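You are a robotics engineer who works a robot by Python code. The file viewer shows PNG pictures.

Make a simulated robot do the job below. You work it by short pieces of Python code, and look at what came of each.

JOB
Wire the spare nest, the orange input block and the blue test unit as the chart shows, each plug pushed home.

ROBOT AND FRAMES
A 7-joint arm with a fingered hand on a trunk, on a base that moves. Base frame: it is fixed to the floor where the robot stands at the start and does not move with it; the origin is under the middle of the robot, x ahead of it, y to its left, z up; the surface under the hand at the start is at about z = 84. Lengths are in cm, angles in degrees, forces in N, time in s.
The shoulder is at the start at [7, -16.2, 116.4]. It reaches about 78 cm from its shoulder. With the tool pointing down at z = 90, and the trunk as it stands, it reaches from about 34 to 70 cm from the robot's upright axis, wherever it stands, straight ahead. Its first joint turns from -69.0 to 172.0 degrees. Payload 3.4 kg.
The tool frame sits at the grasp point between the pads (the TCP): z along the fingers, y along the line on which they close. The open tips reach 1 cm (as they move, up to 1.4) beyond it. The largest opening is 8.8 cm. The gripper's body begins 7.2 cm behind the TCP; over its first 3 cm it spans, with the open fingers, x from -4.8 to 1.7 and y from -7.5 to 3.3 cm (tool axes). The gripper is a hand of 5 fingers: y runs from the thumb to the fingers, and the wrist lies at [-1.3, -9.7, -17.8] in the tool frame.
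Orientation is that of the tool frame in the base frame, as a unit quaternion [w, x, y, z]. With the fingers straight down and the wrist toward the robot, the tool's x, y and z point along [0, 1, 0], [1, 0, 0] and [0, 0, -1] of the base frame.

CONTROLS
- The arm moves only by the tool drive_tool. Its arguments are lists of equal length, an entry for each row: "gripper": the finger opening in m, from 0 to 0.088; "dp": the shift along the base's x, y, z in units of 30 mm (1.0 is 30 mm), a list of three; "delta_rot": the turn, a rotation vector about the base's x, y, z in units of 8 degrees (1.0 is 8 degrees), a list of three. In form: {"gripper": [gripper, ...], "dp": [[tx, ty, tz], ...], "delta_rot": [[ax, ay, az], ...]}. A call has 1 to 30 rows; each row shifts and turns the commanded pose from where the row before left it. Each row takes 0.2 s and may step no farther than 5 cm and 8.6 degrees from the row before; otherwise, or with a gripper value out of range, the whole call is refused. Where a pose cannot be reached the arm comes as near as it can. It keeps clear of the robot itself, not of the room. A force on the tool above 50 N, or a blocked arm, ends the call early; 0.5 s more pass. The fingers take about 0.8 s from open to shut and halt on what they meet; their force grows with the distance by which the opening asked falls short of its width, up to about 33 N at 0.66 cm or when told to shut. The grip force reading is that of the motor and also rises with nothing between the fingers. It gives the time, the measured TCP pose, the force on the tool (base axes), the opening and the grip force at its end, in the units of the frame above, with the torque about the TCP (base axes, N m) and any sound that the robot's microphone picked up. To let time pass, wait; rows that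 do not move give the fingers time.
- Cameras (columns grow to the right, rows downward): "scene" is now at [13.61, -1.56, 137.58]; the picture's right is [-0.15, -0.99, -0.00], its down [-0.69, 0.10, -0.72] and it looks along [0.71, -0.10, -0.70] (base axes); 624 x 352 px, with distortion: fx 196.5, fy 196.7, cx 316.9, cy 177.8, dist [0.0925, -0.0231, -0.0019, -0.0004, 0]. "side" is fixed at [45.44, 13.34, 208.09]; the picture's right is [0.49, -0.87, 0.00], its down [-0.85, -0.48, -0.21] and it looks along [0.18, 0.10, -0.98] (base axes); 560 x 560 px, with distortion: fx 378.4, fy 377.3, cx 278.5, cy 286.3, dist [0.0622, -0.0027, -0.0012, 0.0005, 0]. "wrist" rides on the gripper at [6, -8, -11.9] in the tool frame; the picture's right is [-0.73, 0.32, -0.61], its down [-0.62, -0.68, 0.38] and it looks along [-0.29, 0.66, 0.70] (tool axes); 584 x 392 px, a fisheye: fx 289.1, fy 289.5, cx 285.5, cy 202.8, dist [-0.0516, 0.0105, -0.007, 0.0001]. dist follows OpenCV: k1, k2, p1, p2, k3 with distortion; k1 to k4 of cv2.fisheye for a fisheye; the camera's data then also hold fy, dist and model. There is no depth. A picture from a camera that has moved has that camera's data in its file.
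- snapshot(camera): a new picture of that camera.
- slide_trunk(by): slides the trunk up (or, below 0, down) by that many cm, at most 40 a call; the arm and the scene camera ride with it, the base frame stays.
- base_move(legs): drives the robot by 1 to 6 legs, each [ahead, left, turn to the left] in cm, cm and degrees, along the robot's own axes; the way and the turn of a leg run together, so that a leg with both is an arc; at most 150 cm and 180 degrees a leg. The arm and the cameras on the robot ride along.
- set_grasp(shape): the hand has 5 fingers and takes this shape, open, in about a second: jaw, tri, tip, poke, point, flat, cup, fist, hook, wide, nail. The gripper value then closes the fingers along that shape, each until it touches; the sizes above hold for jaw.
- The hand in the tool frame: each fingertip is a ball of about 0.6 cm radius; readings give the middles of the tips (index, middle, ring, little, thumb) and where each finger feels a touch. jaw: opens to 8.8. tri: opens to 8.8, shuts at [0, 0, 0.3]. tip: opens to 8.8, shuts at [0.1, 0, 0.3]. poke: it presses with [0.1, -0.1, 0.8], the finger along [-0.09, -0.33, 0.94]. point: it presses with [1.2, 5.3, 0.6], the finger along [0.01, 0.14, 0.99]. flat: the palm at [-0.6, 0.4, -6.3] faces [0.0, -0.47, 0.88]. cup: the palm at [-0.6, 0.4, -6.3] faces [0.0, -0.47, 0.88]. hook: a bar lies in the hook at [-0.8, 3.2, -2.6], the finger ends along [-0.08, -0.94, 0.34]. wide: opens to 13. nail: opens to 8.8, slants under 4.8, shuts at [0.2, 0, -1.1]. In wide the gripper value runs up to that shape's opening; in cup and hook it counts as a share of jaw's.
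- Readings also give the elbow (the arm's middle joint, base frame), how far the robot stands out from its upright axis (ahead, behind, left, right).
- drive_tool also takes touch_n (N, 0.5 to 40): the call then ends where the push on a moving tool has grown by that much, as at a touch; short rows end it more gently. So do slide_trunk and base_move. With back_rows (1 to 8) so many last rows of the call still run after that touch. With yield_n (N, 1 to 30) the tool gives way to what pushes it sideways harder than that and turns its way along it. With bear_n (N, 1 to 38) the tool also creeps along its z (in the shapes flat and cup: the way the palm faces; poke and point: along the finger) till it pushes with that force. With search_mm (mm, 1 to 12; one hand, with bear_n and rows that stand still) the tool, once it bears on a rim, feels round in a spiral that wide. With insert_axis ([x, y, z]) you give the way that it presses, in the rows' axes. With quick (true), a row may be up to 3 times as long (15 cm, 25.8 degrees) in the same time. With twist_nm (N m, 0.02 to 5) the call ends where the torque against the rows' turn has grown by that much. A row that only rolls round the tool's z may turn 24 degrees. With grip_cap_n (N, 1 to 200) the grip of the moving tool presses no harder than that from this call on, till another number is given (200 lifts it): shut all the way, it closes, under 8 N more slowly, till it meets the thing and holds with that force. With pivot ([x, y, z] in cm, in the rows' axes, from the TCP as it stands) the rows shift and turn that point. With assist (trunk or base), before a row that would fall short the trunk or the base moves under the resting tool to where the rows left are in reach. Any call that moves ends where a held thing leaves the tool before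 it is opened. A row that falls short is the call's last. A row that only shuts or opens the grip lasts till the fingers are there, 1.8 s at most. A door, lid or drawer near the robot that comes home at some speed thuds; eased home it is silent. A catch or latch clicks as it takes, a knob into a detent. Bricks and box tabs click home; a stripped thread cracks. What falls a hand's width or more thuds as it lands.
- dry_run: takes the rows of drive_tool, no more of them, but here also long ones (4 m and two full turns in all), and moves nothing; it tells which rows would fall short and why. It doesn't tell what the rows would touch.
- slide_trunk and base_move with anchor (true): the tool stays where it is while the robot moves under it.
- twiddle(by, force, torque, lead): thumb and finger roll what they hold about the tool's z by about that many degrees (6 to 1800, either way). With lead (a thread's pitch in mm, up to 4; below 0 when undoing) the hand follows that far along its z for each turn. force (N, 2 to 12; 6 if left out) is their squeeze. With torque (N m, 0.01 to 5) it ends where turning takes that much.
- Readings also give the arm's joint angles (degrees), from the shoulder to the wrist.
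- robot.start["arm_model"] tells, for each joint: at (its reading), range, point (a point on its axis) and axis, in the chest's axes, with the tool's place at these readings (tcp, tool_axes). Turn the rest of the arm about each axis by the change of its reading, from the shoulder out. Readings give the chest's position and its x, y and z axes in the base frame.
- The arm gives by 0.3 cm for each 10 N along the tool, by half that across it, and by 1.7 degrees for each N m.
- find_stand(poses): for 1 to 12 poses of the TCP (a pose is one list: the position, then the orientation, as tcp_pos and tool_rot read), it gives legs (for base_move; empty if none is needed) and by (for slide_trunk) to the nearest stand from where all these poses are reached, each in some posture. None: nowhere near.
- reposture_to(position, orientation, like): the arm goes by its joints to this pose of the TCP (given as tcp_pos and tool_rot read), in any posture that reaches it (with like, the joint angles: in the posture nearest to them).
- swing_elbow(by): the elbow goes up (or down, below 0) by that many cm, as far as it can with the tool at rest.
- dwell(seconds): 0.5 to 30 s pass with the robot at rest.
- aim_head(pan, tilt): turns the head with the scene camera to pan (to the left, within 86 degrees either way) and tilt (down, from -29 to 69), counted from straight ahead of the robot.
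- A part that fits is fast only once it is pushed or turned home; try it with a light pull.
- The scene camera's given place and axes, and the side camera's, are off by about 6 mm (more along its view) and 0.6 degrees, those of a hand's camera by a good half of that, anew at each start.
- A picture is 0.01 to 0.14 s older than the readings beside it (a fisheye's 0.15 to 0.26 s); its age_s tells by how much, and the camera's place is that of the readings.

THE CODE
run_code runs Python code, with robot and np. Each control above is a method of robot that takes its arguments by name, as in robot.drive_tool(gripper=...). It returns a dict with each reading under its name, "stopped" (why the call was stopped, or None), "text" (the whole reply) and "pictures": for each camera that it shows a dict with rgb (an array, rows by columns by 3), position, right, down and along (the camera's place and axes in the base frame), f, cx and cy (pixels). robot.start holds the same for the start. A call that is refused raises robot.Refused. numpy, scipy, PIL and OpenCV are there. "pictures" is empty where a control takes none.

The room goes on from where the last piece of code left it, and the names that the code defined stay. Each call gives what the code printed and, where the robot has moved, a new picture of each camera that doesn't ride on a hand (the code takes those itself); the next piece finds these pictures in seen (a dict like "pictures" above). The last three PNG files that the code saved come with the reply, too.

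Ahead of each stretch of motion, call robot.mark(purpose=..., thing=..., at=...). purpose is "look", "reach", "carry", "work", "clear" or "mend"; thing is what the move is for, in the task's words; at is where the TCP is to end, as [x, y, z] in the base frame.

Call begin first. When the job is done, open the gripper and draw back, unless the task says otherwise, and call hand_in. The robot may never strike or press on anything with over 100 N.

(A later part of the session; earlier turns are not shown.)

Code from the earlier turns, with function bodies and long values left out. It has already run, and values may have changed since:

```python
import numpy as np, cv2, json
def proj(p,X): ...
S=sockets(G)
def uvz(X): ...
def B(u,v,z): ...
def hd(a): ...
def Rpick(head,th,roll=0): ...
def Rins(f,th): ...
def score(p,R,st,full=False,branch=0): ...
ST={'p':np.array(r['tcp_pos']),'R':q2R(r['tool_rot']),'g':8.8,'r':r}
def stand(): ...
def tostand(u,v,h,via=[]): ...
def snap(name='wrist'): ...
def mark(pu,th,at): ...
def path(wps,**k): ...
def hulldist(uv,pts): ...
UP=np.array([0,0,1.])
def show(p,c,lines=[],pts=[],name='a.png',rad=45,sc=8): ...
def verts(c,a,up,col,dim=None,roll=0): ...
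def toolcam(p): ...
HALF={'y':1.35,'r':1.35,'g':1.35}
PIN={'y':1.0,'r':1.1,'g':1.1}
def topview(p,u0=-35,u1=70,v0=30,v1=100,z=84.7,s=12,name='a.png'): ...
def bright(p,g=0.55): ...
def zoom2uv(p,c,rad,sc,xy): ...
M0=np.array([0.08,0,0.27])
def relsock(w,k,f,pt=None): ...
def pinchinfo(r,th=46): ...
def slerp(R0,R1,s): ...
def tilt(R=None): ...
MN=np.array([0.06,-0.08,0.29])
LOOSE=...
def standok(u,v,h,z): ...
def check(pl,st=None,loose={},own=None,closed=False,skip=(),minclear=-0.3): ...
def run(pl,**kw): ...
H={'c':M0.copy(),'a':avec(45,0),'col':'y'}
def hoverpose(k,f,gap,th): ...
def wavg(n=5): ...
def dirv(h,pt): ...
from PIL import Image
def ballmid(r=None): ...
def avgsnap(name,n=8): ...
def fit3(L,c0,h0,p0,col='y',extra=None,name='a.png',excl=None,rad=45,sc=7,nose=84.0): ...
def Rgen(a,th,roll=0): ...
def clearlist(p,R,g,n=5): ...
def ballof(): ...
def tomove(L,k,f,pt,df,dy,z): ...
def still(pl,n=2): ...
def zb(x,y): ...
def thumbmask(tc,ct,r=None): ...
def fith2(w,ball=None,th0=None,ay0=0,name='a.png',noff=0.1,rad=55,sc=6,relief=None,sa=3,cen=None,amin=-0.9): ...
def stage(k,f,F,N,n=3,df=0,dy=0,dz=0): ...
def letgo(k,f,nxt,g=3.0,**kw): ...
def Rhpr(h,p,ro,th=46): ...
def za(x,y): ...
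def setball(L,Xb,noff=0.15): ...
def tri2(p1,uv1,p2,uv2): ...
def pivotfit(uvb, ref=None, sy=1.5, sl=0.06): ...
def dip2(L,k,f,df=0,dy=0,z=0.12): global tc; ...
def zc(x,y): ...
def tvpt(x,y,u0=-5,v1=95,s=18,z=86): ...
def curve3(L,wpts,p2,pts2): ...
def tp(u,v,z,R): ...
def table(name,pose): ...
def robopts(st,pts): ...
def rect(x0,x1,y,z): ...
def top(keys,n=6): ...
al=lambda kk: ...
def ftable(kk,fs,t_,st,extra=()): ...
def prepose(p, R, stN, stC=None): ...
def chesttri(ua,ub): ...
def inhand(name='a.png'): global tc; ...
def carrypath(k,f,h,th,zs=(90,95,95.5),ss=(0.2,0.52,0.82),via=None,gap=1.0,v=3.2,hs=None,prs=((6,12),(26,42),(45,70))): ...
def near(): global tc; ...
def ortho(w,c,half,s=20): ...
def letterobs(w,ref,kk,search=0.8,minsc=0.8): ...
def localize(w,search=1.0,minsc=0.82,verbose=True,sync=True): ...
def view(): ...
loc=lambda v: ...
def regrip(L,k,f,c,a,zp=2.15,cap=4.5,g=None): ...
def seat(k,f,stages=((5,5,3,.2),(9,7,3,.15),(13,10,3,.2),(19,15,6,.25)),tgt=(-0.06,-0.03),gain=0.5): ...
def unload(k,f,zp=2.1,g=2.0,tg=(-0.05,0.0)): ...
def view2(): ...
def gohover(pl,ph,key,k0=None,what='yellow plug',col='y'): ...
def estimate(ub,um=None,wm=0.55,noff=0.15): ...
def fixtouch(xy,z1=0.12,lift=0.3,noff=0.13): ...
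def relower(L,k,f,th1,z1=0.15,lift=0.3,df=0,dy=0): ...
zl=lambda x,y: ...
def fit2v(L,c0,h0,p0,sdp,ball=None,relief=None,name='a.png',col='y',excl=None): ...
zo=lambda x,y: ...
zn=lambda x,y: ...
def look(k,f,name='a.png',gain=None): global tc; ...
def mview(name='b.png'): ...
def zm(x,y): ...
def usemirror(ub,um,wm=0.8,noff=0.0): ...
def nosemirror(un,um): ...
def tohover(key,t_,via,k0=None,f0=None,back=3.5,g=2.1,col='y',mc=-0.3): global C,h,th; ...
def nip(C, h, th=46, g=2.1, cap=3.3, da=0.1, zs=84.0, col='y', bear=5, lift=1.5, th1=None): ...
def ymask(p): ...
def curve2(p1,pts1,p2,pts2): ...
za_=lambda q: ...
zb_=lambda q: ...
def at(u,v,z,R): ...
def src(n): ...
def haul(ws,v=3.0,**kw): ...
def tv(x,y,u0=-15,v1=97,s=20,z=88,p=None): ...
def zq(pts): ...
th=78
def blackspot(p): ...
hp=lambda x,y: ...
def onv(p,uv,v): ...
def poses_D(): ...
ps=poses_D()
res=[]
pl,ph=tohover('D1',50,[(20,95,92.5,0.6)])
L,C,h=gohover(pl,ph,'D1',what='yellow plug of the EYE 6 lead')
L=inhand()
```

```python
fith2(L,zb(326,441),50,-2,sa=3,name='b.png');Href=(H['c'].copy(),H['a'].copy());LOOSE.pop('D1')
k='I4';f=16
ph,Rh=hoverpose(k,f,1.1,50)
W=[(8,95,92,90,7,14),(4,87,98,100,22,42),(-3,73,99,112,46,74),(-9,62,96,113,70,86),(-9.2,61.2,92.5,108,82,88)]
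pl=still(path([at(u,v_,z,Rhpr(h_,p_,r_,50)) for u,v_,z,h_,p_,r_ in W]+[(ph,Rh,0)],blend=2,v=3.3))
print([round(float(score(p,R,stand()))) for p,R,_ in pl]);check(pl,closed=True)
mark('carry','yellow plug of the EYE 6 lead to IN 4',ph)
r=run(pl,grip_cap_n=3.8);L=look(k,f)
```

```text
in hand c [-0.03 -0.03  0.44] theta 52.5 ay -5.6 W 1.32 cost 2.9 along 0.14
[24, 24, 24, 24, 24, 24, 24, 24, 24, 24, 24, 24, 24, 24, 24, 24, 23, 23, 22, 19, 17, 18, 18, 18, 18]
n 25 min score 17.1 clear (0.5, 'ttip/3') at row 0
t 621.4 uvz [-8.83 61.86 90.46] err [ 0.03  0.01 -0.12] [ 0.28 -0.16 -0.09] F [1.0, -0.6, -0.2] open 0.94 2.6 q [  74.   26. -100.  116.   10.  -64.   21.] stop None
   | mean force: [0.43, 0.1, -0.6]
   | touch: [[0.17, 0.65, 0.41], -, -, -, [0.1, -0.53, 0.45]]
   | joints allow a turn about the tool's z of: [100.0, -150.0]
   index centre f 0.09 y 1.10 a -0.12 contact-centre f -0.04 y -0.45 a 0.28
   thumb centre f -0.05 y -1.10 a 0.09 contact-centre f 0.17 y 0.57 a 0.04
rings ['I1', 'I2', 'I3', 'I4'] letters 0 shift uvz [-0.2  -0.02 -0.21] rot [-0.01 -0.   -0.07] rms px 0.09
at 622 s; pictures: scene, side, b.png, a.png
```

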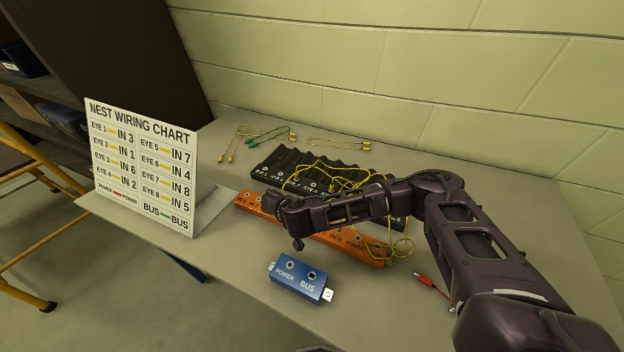

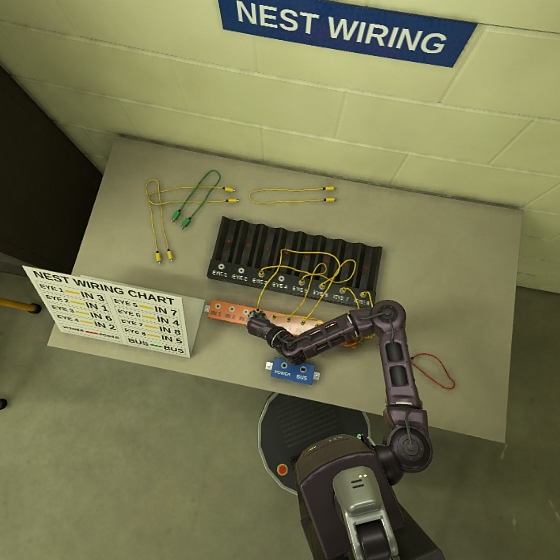

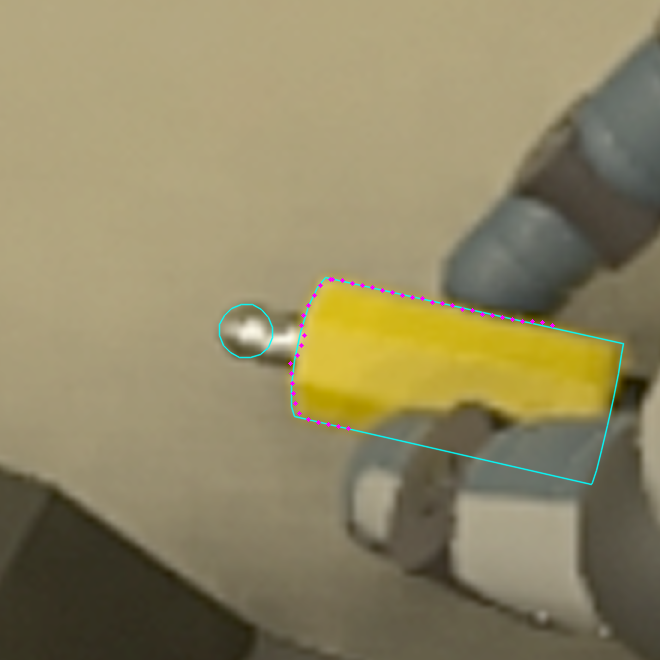

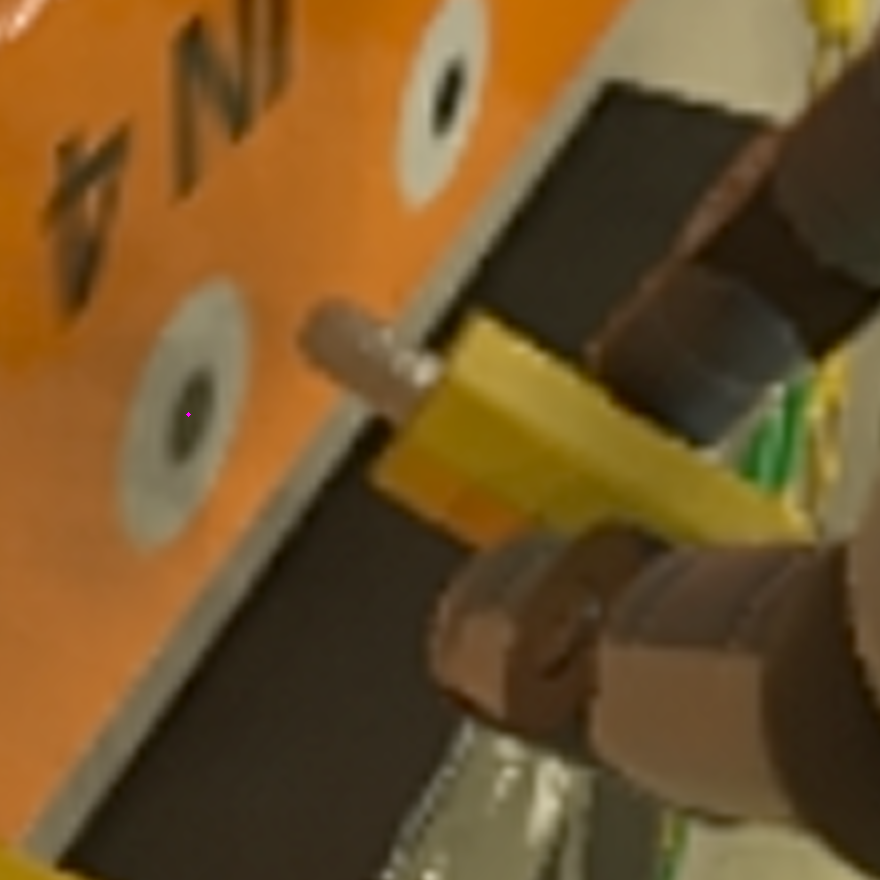

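```python
pivotfit(zb(338,337));H1=dict(H);print(relsock(L,k,f,ballof()),relsock(L,k,f,ballmid()),tilt())
x=fith2(L,zb(338,337),None,np.degrees(np.arcsin(H['a'][1])),sa=4,name='a.png');print(relsock(L,k,f,ballof()),tilt());H2=dict(H)
for t_ in (55,62,70,76): ftable(k,[16,24],t_,stand())
P=snap('side');topview(P,u0=-25,u1=35,v0=50,v1=100,z=90,s=15,name='b.png')
```

```text
pivot [31.23  1.61  0.16 -0.    0.02] theta 83.3 ay -3.1 cost 5.6
[-0.96  0.34  1.13] [0.07 0.46 2.99] 33.08013456830315
in hand c [ 0.11 -0.02  0.42] theta 72.3 ay 3.8 W 1.31 cost 15.5 along 0.09
[-0.61  0.59  0.99] 22.368595096463633
I4 16 score 14 (1.0, 'tip/11') (0.6, 11) [ 3.67 50.85 90.39]
I4 24 score 20 (0.8, 'tip/11') (0.1, 11) [ 5.12 52.68 90.39]
I4 16 score 12 (0.7, 'cam/1') (0.6, 11) [ 3.72 50.68 88.64]
I4 24 score 16 (0.8, 'tip/11') (0.2, 11) [ 5.19 52.52 88.64]
I4 16 score 9 (-1.1, 'cam/1') (0.6, 11) [ 3.7  50.74 86.63]
I4 24 score 13 (0.5, 'cam/1') (0.3, 11) [ 5.17 52.57 86.63]
I4 16 score 8 (-1.2, 'cam/1') (0.6, 11) [ 3.64 50.96 85.13]
I4 24 score 10 (0.6, 'cam/1') (0.3, 11) [ 5.08 52.78 85.13]
at 622 s; pictures: a.png, b.png
```

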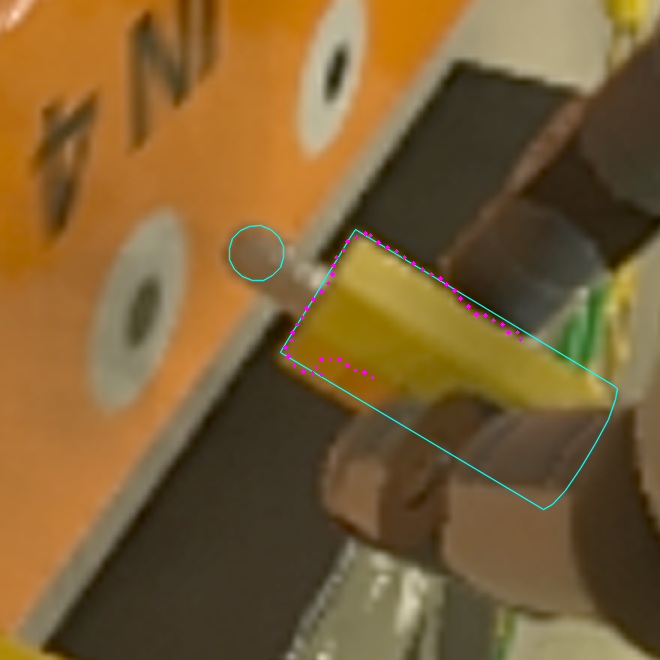

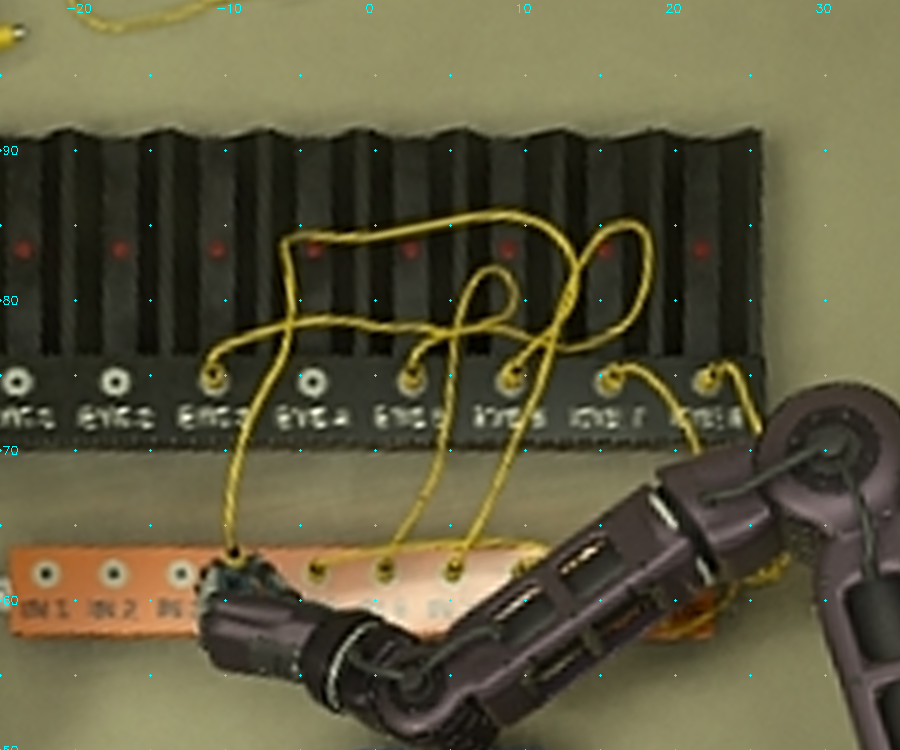

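```python
mark('work','yellow plug into IN 4',S[k]+[0,0,2])
Href=(H['c'].copy(),H['a'].copy())
p1=tomove(L,k,f,ballof(),-0.1,-0.1,0.36);p0=ST['p'].copy();R=ST['R']
r=run([(p0+(p1-p0)*[1,1,0.5],R,0),(p1,R,0),(p1,R,0)]);pinchinfo(r,th)
L=near()
```

```text
t 622.5 uvz [-8.39 62.75 89.6 ] err [ 0.21 -0.11  0.05] [ 0.03  0.01 -0.03] F [0.1, 1.0, 0.4] open 0.9 2.8 q [  73.   28. -100.  115.    8.  -62.   21.] stop None
   | touch: [[0.11, 0.77, 0.41], -, -, -, [0.13, -0.59, 0.38]]
   | joints allow a turn about the tool's z of: [100.0, -150.0]
   index centre f 0.10 y 1.08 a -0.09 contact-centre f -0.01 y -0.31 a 0.20
   thumb centre f -0.05 y -1.10 a 0.09 contact-centre f 0.10 y 0.51 a 0.02
rings ['I1', 'I2', 'I3'] letters 10 shift uvz [-0.17 -0.01 -0.2 ] rot [-0.03 -0.   -0.05] rms px 0.09
F [0.63 0.78 0.4 ] model ball [ 0.01 -0.16  0.26] pinch [ 0.7  -0.3   2.24]
at 623 s; pictures: scene, side, a.png
```

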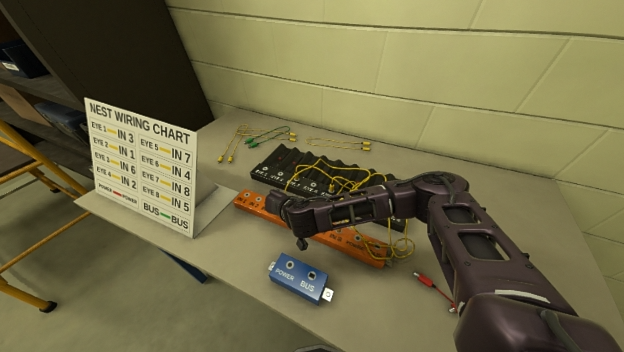

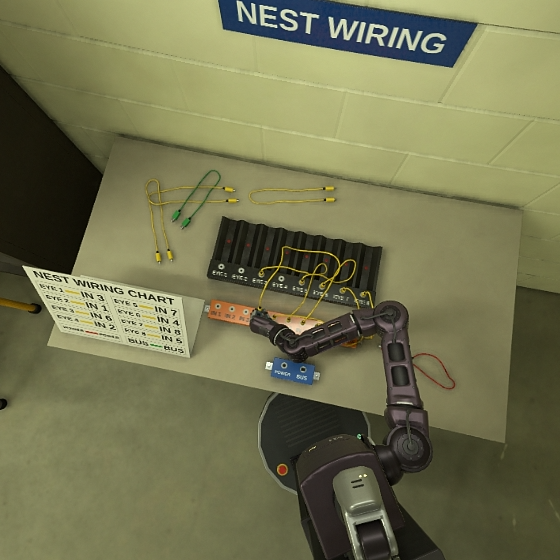

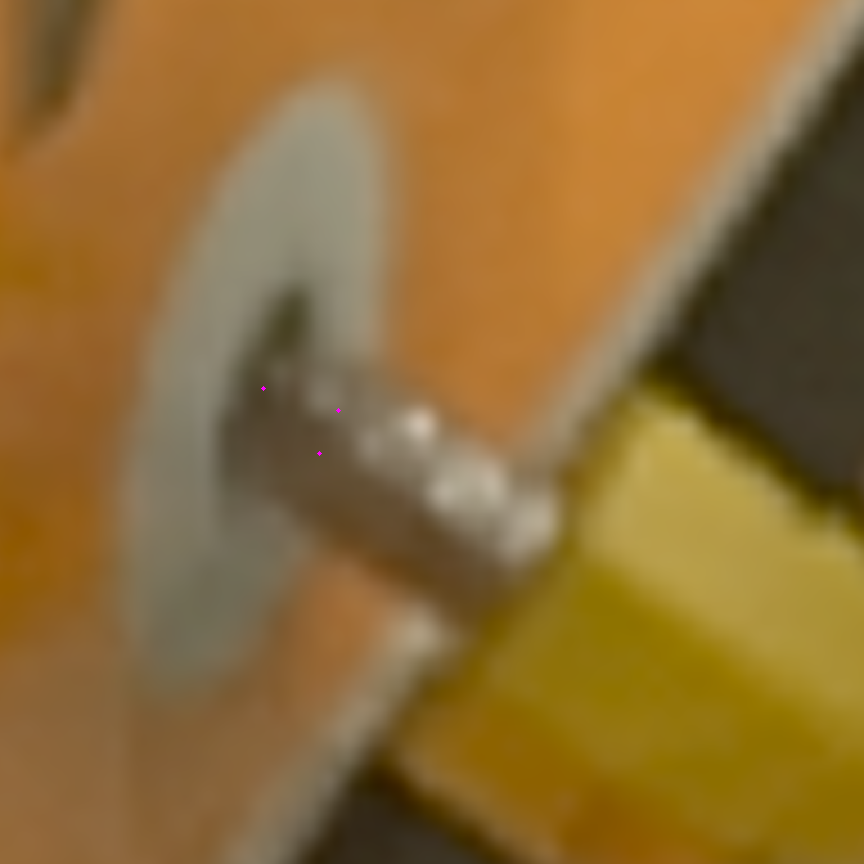

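```python
r=stage(k,f,3,4.2,n=2,df=-0.12,dy=0.08,dz=0.15);L=near()
```

```text
t 623.3 uvz [-8.32 62.61 89.4 ] err [ 0.1  -0.23  0.11] [0.13 0.03 0.05] F [1.1, 0.3, 2.0] open 0.89 3.0 q [  73.   28. -100.  115.    8.  -62.   21.] stop None
   | touch: [[-0.05, 0.76, 0.43], -, -, -, [0.01, -0.62, 0.36]]
   | joints allow a turn about the tool's z of: [100.0, -150.0]
   index centre f 0.10 y 1.08 a -0.09 contact-centre f 0.11 y -0.32 a 0.09
   thumb centre f 0.20 y -1.15 a -0.07 contact-centre f -0.09 y 0.53 a 0.07
rings ['I1', 'I2', 'I3'] letters 10 shift uvz [-0.19 -0.08 -0.07] rot [ 0.01  0.02 -0.03] rms px 0.14
F [ 1.09 -0.35  2.  ] model ball [-0.06 -0.06  0.11] pinch [ 0.74 -0.22  2.17]
at 623 s; pictures: scene, side, a.png
```

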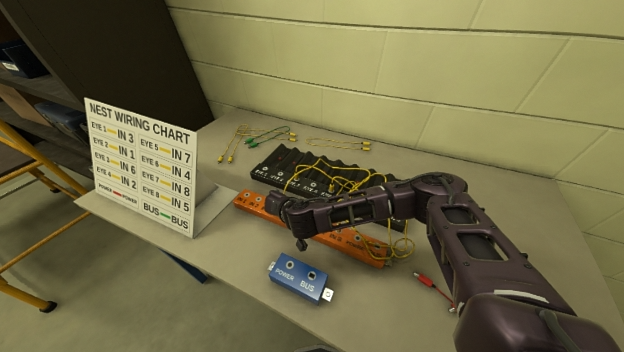

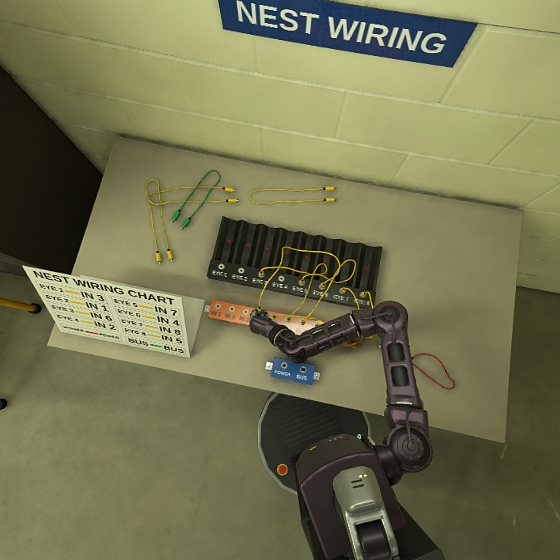

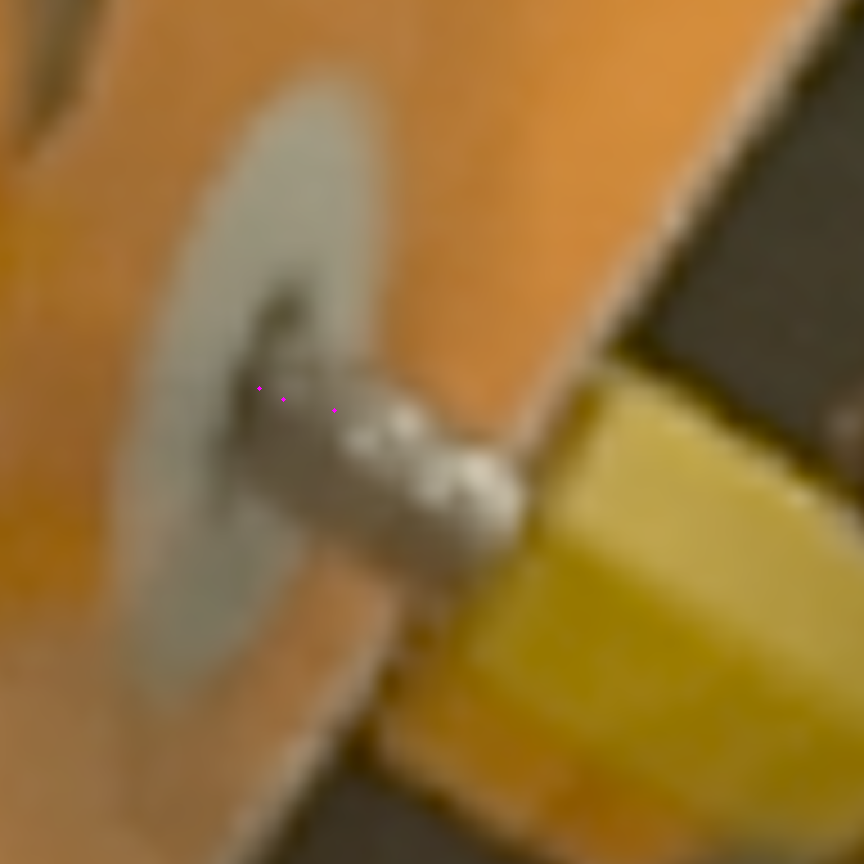

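```python
R=ST['R'];p0=ST['p'].copy();d=hd(f)*(-0.82)+hd(f+90)*0.12
r=run([(p0+d*s,R,0) for s in (0.3,0.6,0.85,1,1)],bear_n=3.2,insert_axis=[0,0,-1],grip_cap_n=4.5);pinchinfo(r,th);L=view2()
```

```text
t 624.9 uvz [-8.25 61.68 89.38] err [-0.04 -0.26  0.08] [-0.12 -0.08  0.08] F [-0.2, -0.7, 0.3] open 0.0 4.7 q [  72.   27. -100.  116.    7.  -64.   22.] stop stopped in row 5: the held thing left the tool; the commanded pose is now the measured one
   | joints allow a turn about the tool's z of: [100.0, -150.0]
   | stopped in row 5: the held thing left the tool; the commanded pose is now the measured one
rings ['I1', 'I2', 'I3', 'I4'] letters 0 shift uvz [-0.16 -0.07 -0.2 ] rot [ 0.02  0.01 -0.11] rms px 0.08
F [-0.55 -0.48  0.3 ] pinch [-0.34 -0.1   1.93]
at 625 s; pictures: scene, side, a.png
```

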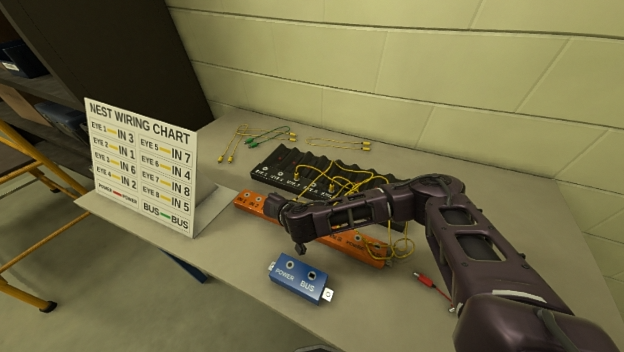

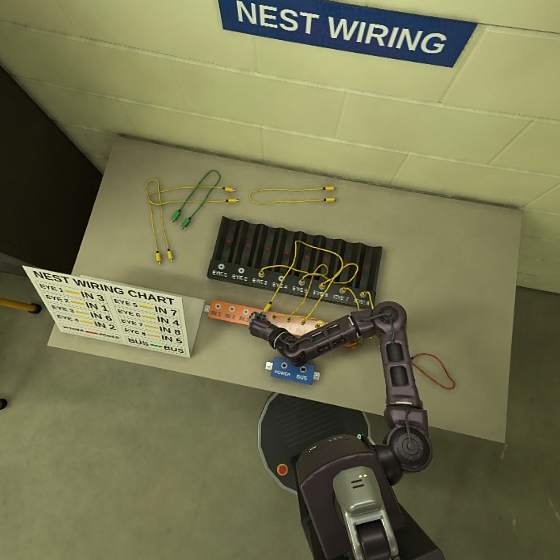

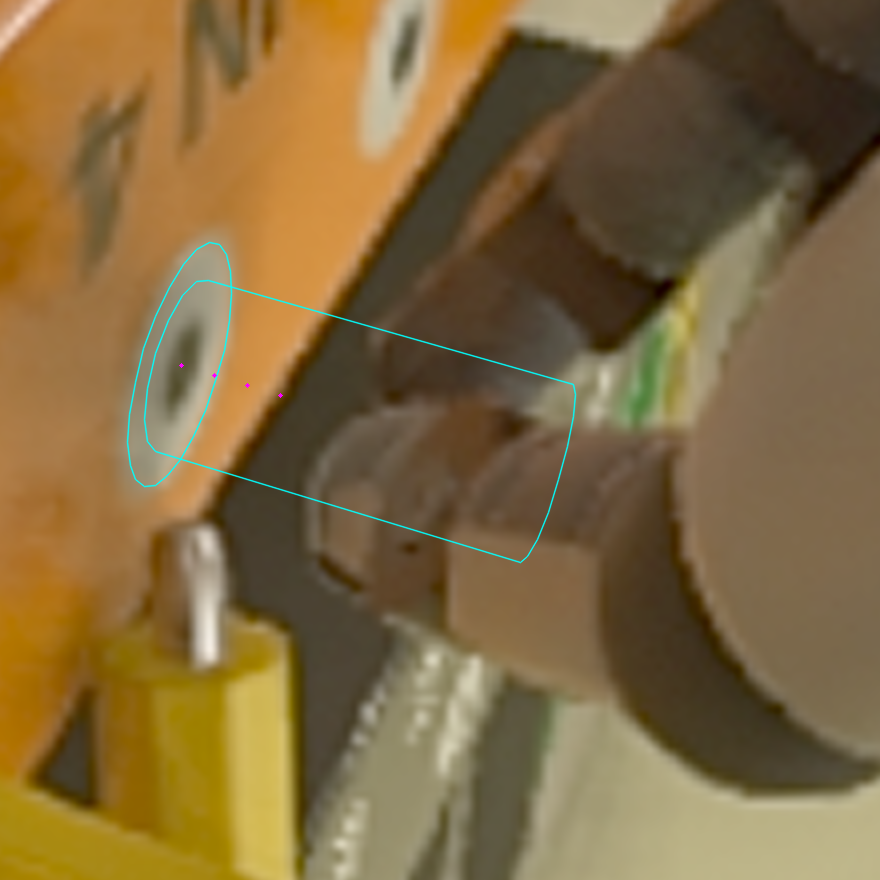

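```python
w=L;Image.fromarray(bright(w,0.8)['rgb']).resize((1168,784),Image.BICUBIC).save('a.png')
P=avgsnap('side',6);topview(P,u0=-25,u1=35,v0=50,v1=100,z=88,s=16,name='b.png')
Q=avgsnap('scene',6);show(Q,B(-2,72,90),name='c.png',rad=60,sc=8);
```

```text
at 625 s; pictures: a.png, b.png, c.png
```

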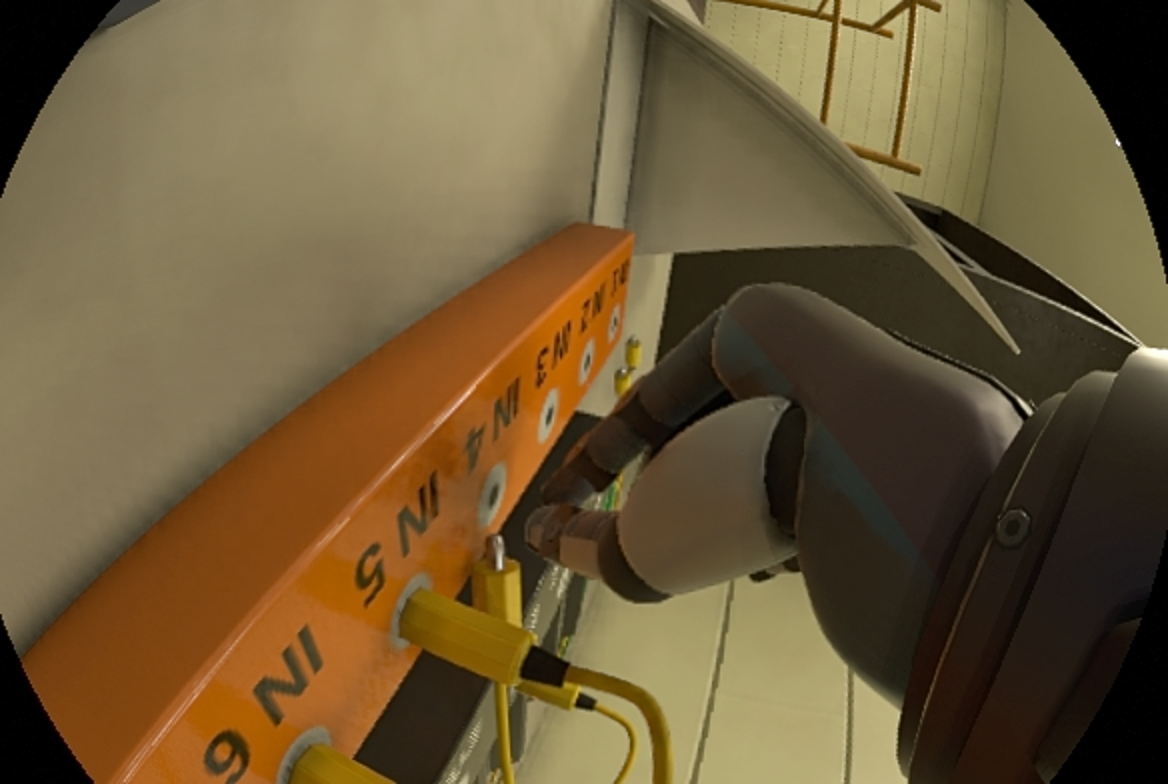

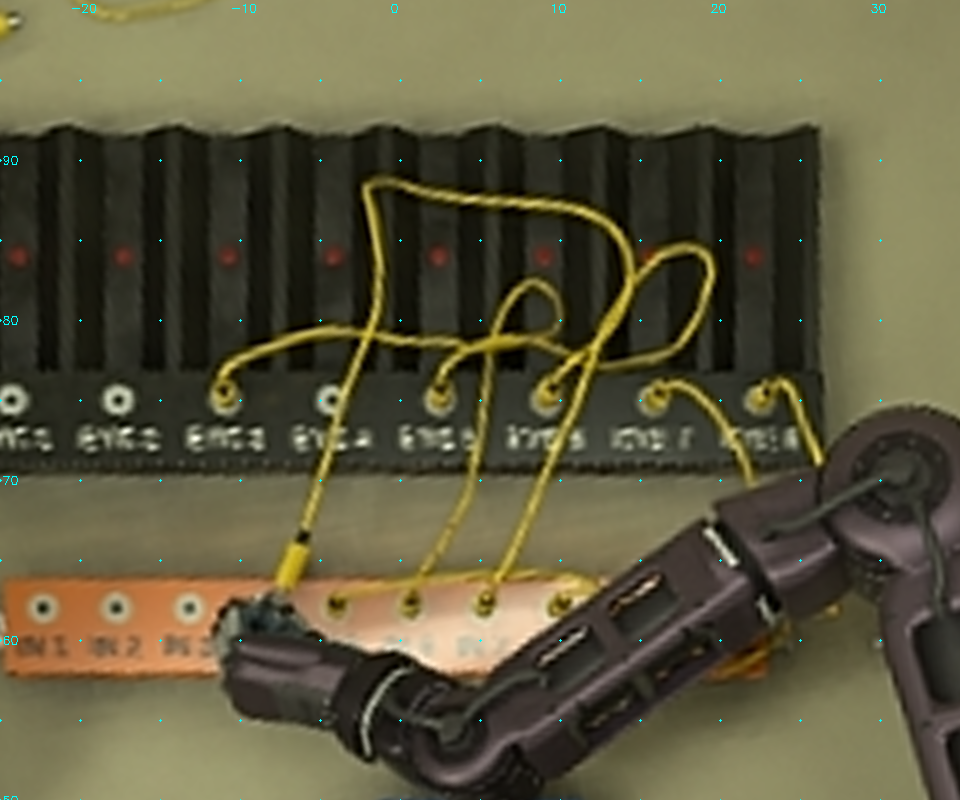

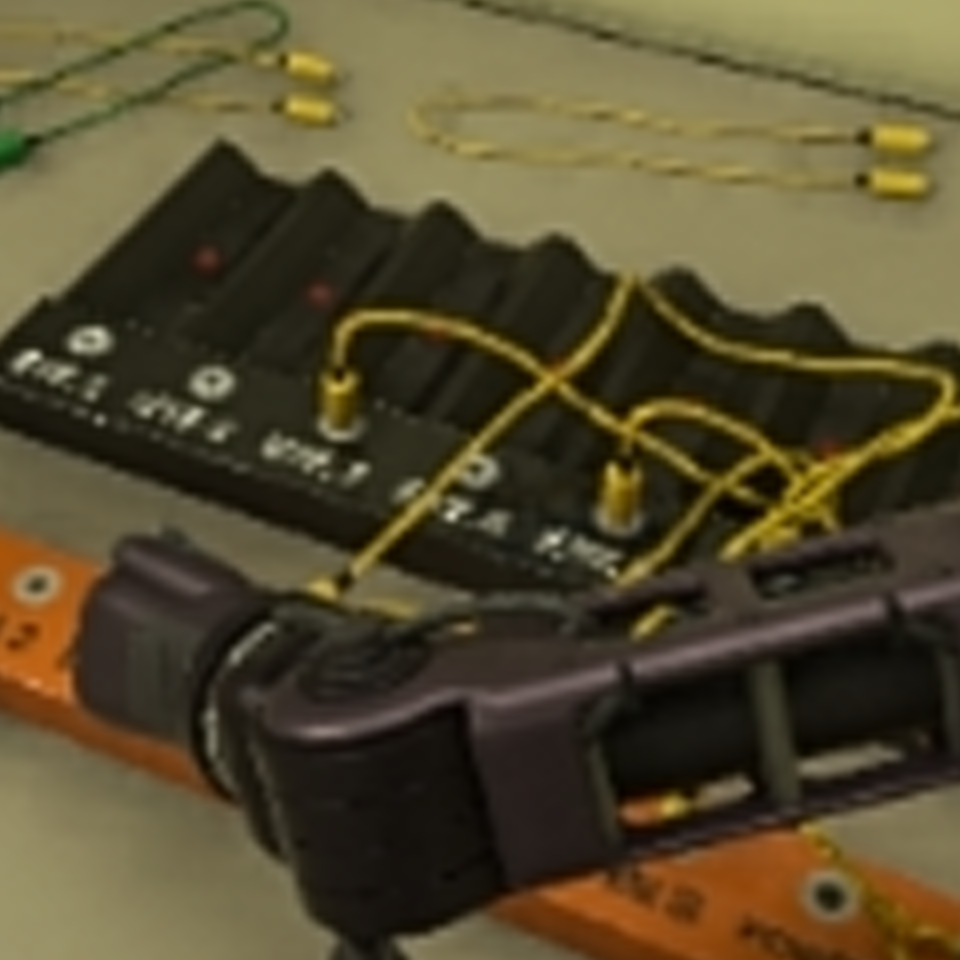

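```python
tip_=tri2(L,zoom2uv(L,S[k]+[0,0,2.0],55,8,(190,555)),P,tv(280,597,u0=-25,v1=100,s=16));print(uvz(tip_))
c0=B(-6.7,64.7,88.0);a0=dirv(158,-15)
ftable(k,[50,60,70,80,90,100,110],46,stand())
def poses_D():
    out=[];R=Rgen(a0,48);out.append((c0-R@M0,R));out.append((c0-R@M0-R@np.array([0,0.5,3.5]),R))
    R=Rhpr(162,45,65,48);out.append((tp(-8,62,92,R),R))
    for ff,t_ in ((78,42),(78,56)):
        R=Rins(ff,t_);out.append((S['I4']+[0,0,1.5]-R@M0,R))
    return out
ps=poses_D();res=[]
print([round(float(score(p,R,stand()))) for p,R in ps])
for u in (12,18,24,30,36):
  for v in (20,24,28,32):
    for hh in (33,45,60,75):
      for zz in (116,):
        if standok(u,v,hh,zz):
            sc=[round(float(score(p,R,(u,v,hh,zz)))) for p,R in ps];res.append((min(sc),u,v,hh,sc))
for q in sorted(res,reverse=True)[:14]: print(q)
```

```text
[-7.52 62.75 87.54]
I4 50 score 23 (0.7, 'tmcp/11') (-1.0, 11) [ 7.46 60.02 92.59]
I4 60 score 23 (0.9, 'tmcp/11') (-0.5, 11) [ 7.58 62.85 92.59]
I4 70 score 23 (1.4, 'tmcp/11') (0.2, 11) [ 7.21 65.66 92.59]
I4 80 score 24 (1.9, 'itip/0') (0.9, 11) [ 6.36 68.36 92.59]
I4 90 score 23 (1.9, 'itip/0') (1.0, 11) [ 5.05 70.88 92.59]
I4 100 score 15 (1.7, 'cam/14') (0.3, 14) [ 3.33 73.13 92.59]
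I4 110 score 2 (1.3, 'ipip/11') (-0.3, 14) [ 1.24 75.04 92.59]
[24, 24, 16, 24, 23]
(23, 30, 32, 33, [23, 24, 23, 23, 23])
(23, 30, 28, 45, [24, 24, 23, 24, 23])
(23, 24, 32, 33, [23, 24, 23, 23, 23])
(23, 18, 32, 33, [23, 24, 23, 23, 23])
(22, 36, 32, 33, [23, 24, 22, 23, 23])
(22, 24, 28, 45, [24, 24, 22, 24, 23])
(22, 18, 28, 33, [24, 24, 22, 23, 23])
(21, 30, 24, 75, [24, 24, 21, 24, 24])
(21, 18, 28, 45, [24, 24, 21, 24, 23])
(21, 12, 24, 45, [24, 24, 21, 24, 24])
(20, 36, 24, 75, [24, 24, 20, 24, 24])
(20, 36, 24, 60, [24, 24, 20, 24, 24])
(20, 30, 28, 33, [24, 24, 20, 23, 23])
(20, 30, 24, 60, [24, 24, 20, 24, 24])
at 625 s; pictures: none, as the robot has not moved
```

```python
L0=L;th=48
Rp=Rgen(a0,48);ph=c0-Rp@M0-Rp@np.array([0,0.3,3.8]);R0=ST['R'];cc=uvz(ST['p']+R0@M0)
pl=still(path([(tp(cc[0]-0.3,cc[1]-0.6,91.5,R0),R0,0),(tp(-8,62.5,95,slerp(R0,Rp,0.35)),slerp(R0,Rp,0.35),0),(tp(-6.5,65.5,95,slerp(R0,Rp,0.85)),slerp(R0,Rp,0.85),2.2),(ph,Rp,2.2)],blend=1.5,v=2.6))
print([round(float(score(p,R,stand()))) for p,R,_ in pl],[g for _,_,g in pl]);check(pl,closed=True)
mark('mend','dropped yellow plug of the EYE 6 lead',ph);r=run(pl)
L=localize(wavg(4));Image.fromarray(bright(L,0.8)['rgb']).resize((1168,784),Image.BICUBIC).save('b.png')
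show(bright(L,0.8),c0,name='a.png',rad=45,sc=9);
```

```text
[16, 17, 20, 22, 22, 23, 23, 23, 23, 23, 24, 24, 24, 24, 24, 24, 24] [0, 0, 0, 0, 0, 0, 0, 0, 0, 0, 0, 0, 0, 0, 0, 0, 0]
n 17 min score 16.1 clear (1.4, 'tip/11') at row 0
t 628.5 uvz [-5.74 66.27 91.67] err [-0.1   0.01  0.08] [-0.01 -0.04 -0.1 ] F [0.3, 0.1, 0.4] open 0.0 4.8 q [ 70.  37. -76.  90.  88. -49.  19.] stop None
   | mean force: [0.11, -0.29, -0.13]
   | joints allow a turn about the tool's z of: [120.0, -60.0]
rings ['E1', 'I1', 'I2', 'I3', 'I4'] letters 0 shift uvz [-0.11  0.14 -0.04] rot [-0.02 -0.03  0.02] rms px 0.06
at 628 s; pictures: scene, side, b.png, a.png
```

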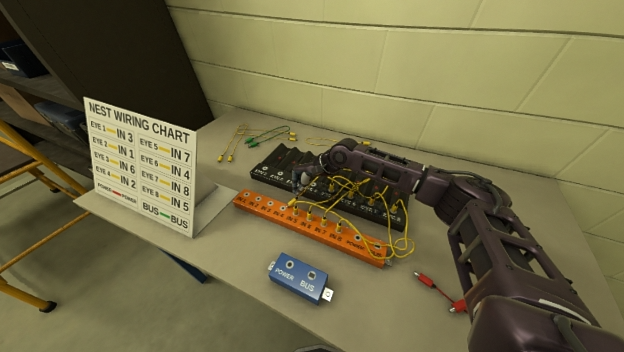

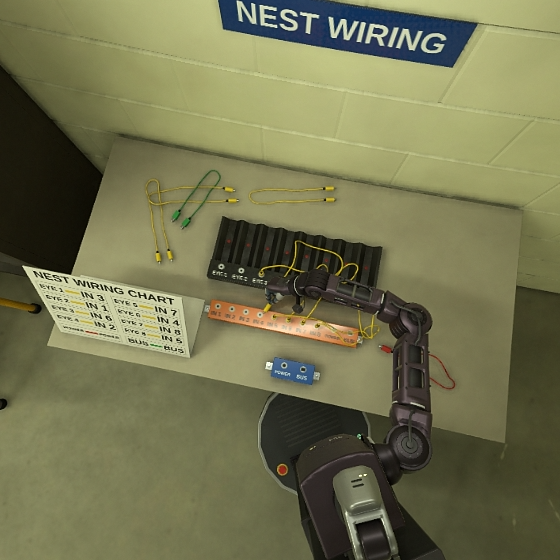

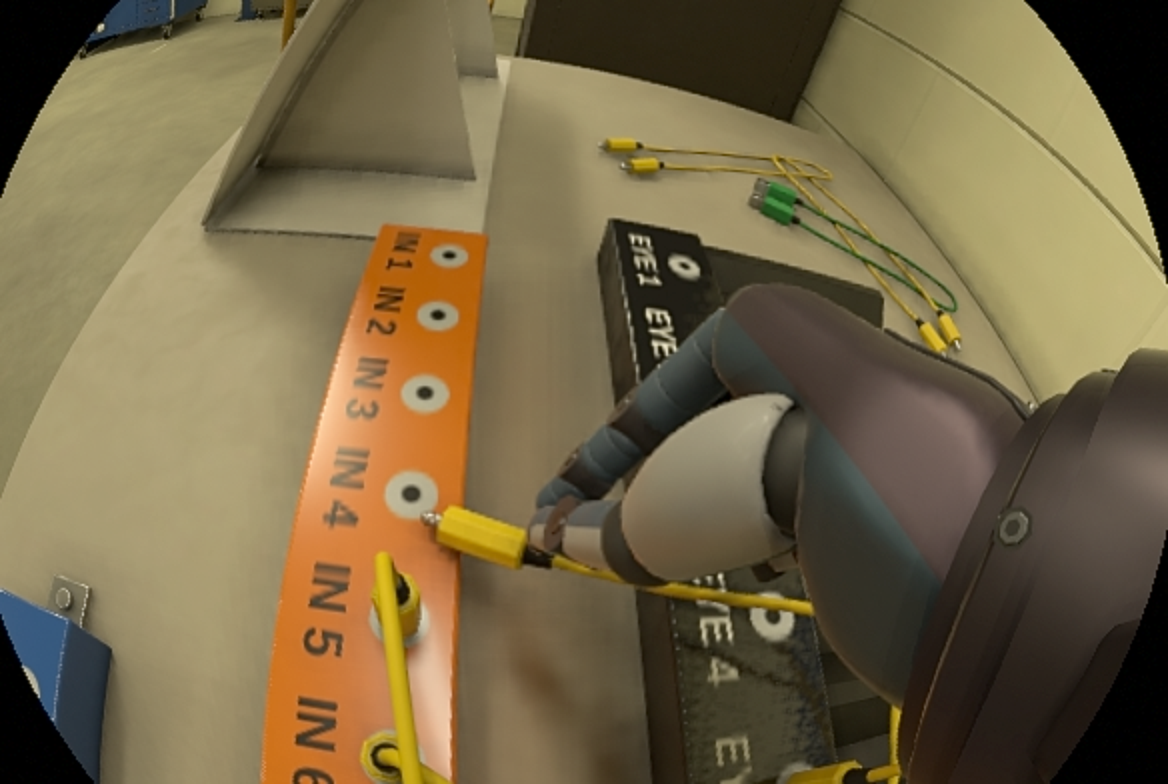

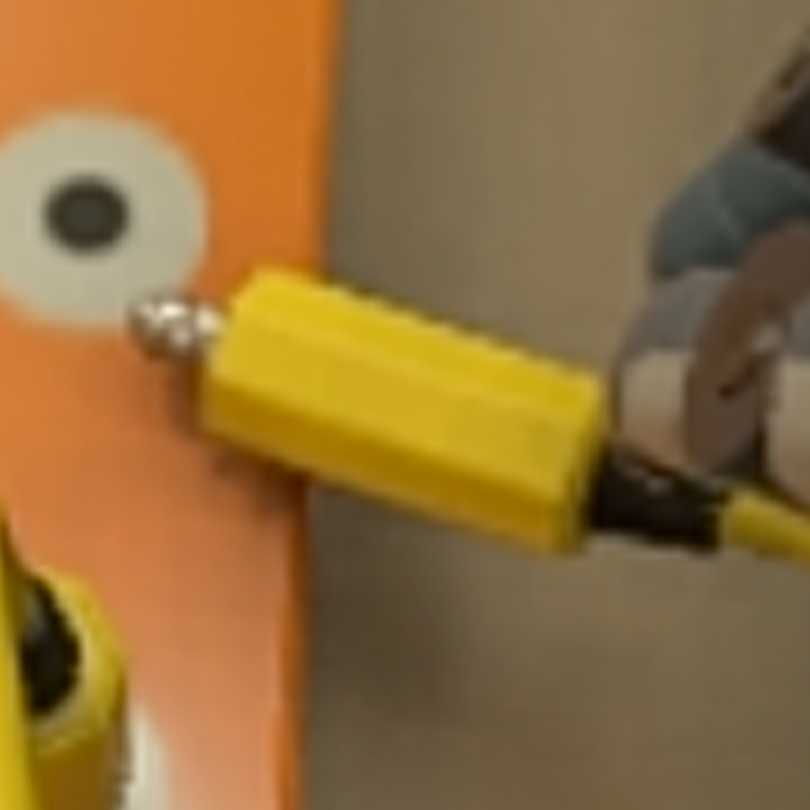

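```python
ub0=zoom2uv(L0,S[k]+[0,0,2.0],55,8,(190,555));ub1=zoom2uv(L,c0,45,9,(160,322));ur1=zoom2uv(L,c0,45,9,(725,517))
Lb=HALF['y']+PIN['y']-0.25
mid0=zoom2uv(L0,S[k]+[0,0,2.0],55,8,(198,800))
def ex(c,a):
    e0,e1=proj(L0,[c+a*1.0,c-a*0.5]);d=(e1-e0)/np.linalg.norm(e1-e0);n=np.array([-d[1],d[0]])
    return list((proj(L0,c+a*Lb)[0]-ub0)/0.6)+list((proj(L,c+a*Lb)[0]-ub1)/0.5)+[((mid0-e0)@n)/0.5]
c1,a1,x=fit3(L,c0,158,15,extra=ex,nose=86.97,name='a.png');print(uvz(a1))
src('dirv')
```

```text
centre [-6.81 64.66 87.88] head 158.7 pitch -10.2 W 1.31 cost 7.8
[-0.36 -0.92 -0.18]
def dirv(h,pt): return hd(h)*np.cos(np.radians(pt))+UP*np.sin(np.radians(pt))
at 628 s; pictures: a.png
```

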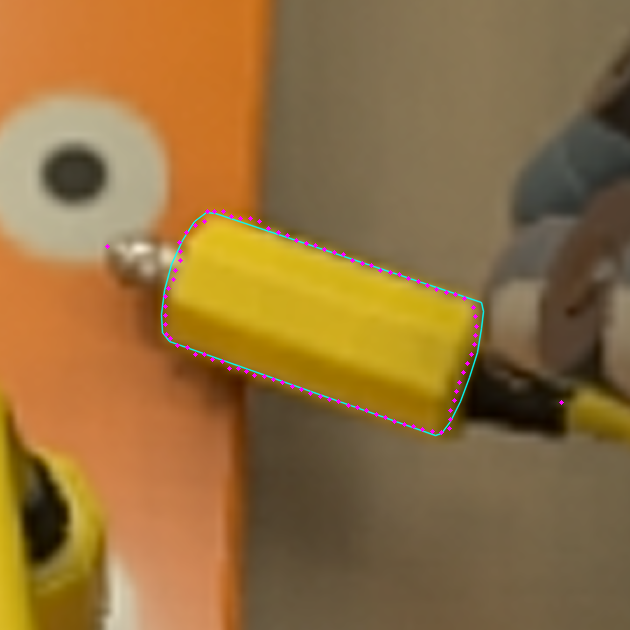

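```python
th=46;Rp=Rgen(a1,46);tgt=c1-a1*0.2;pp=tgt-Rp@MN;p0=ST['p'].copy()
pl=[(p0,ST['R'],2.1),(p0+(pp-p0)*0.15,slerp(ST['R'],Rp,0.6),2.1),(p0+(pp-p0)*0.45,Rp,2.1),(p0+(pp-p0)*0.75,Rp,2.1),(pp+UP*0.12,Rp,2.1)];pl=still(pl)
print(clearlist(pp,Rp,2.1))
mark('mend','yellow plug of the EYE 6 lead',pp);r=run(pl)
L=localize(wavg(3));tc=toolcam(L)
def offs(L,tgt,a,m=None):
    m=MN if m is None else m;d=tgt-(L['t']+L['Rt']@m);y=L['Rt'][:,1];return np.array([d@a,d@y,d@np.cross(a,y)])
print('off along, y, n',offs(L,tgt,a1),'ballmid',ballmid())
show(bright(L,0.8),c1,[hulldist(proj(L,verts(c1,a1,UP,'y')),np.zeros((1,2)))[1]],[],'a.png',rad=55,sc=8);
```

```text
[(0.25, 'ttip', 0), (0.77, 'itip', 0), (1.24, 'ttip', 11), (1.26, 'tip', 11), (1.8, 'lpip', 2)]
t 630.9 uvz [-6.52 65.09 88.22] err [ 0.08 -0.21 -0.02] [ 0.04  0.08 -0.06] F [-0.5, 0.2, 0.4] open 1.92 0.1 q [ 64.  35. -74.  84.  95. -45.  11.] stop None
   | mean force: [-0.4, 0.1, -0.16]
   | joints allow a turn about the tool's z of: [120.0, -60.0]
rings ['E1', 'I1', 'I2', 'I3', 'I4'] letters 0 shift uvz [-0.23  0.05 -0.06] rot [-0.07  0.    0.06] rms px 0.06
off along, y, n [ 0.07 -0.02 -0.01] ballmid [ 0.03 -0.05  0.28]
at 631 s; pictures: scene, side, a.png
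```

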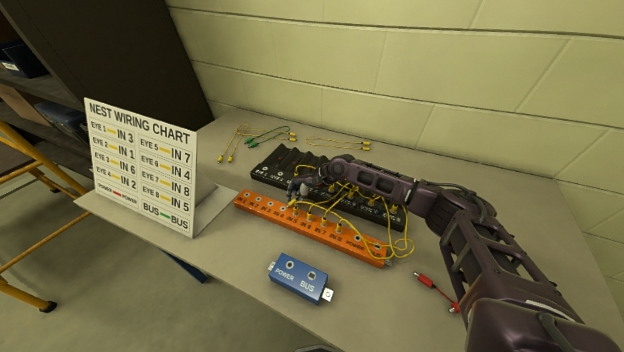

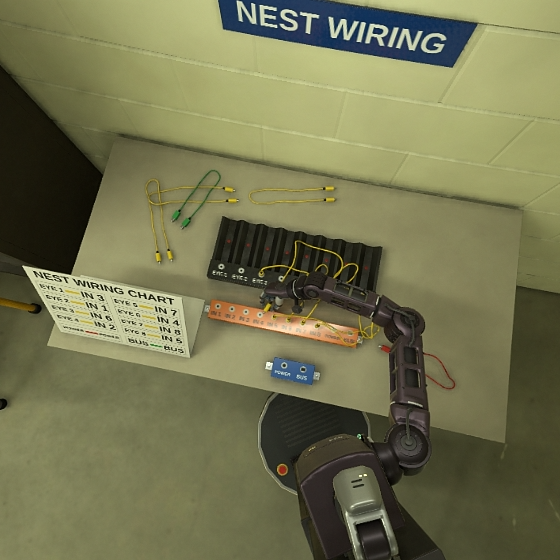

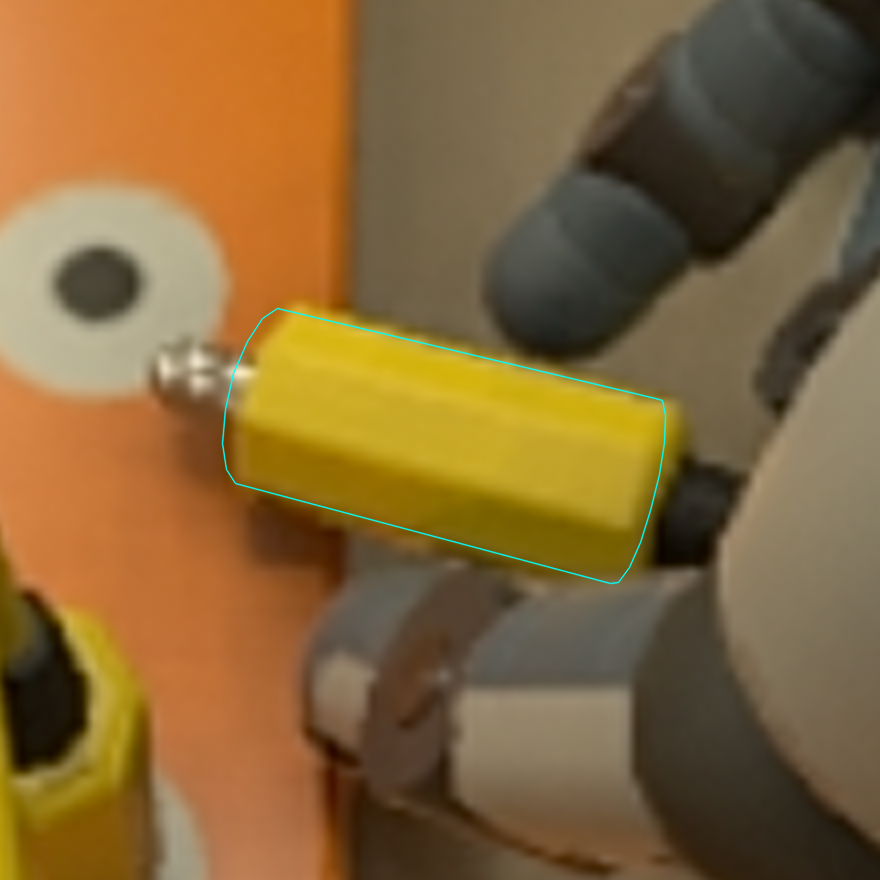

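```python
ub1=zoom2uv(L,c1,55,8,(185,371))
c2,a2,x=fit3(L,c1,158.7,-9,extra=lambda c,a:list((proj(L,c+a*Lb)[0]-ub1)/0.5)+[(np.degrees(np.arcsin(a[2]))+9)/2],nose=86.97,name='b.png',excl=lambda ct:thumbmask(tc,ct))
tgt=c2-a2*0.2;o=offs(L,tgt,a2);print(o)
assert np.abs(o).max()<0.3
pp=tgt-ST['R']@MN
r=run([(pp,ST['R'],2.1)]+[(pp,ST['R'],0)]*3,grip_cap_n=3.3);pinchinfo(r,th)
H.update(c=ST['R'].T@(c2-ST['p']),a=ST['R'].T@a2);L=inhand()
```

```text
centre [-6.81 64.75 87.85] head 158.3 pitch -8.4 W 1.35 cost 4.5
[-0.01  0.01  0.05]
t 632.2 uvz [-6.58 64.97 88.36] err [-0.13 -0.2   0.28] [ 0.   -0.02  0.03] F [-1.0, 0.1, -0.6] open 0.54 3.4 q [ 64.  35. -74.  84.  95. -45.  11.] stop None
   | mean force: [-0.14, 0.09, -0.35]
   | touch: [[0.08, 0.66, 0.21], -, -, -, [0.0, -0.66, 0.27]]
   | joints allow a turn about the tool's z of: [120.0, -60.0]
   index centre f 0.14 y 1.04 a 0.05 contact-centre f -0.18 y -0.38 a -0.09
   thumb centre f 0.09 y -1.08 a -0.01 contact-centre f -0.04 y 0.42 a -0.05
at 632 s; pictures: scene, side, b.png, a.png
```

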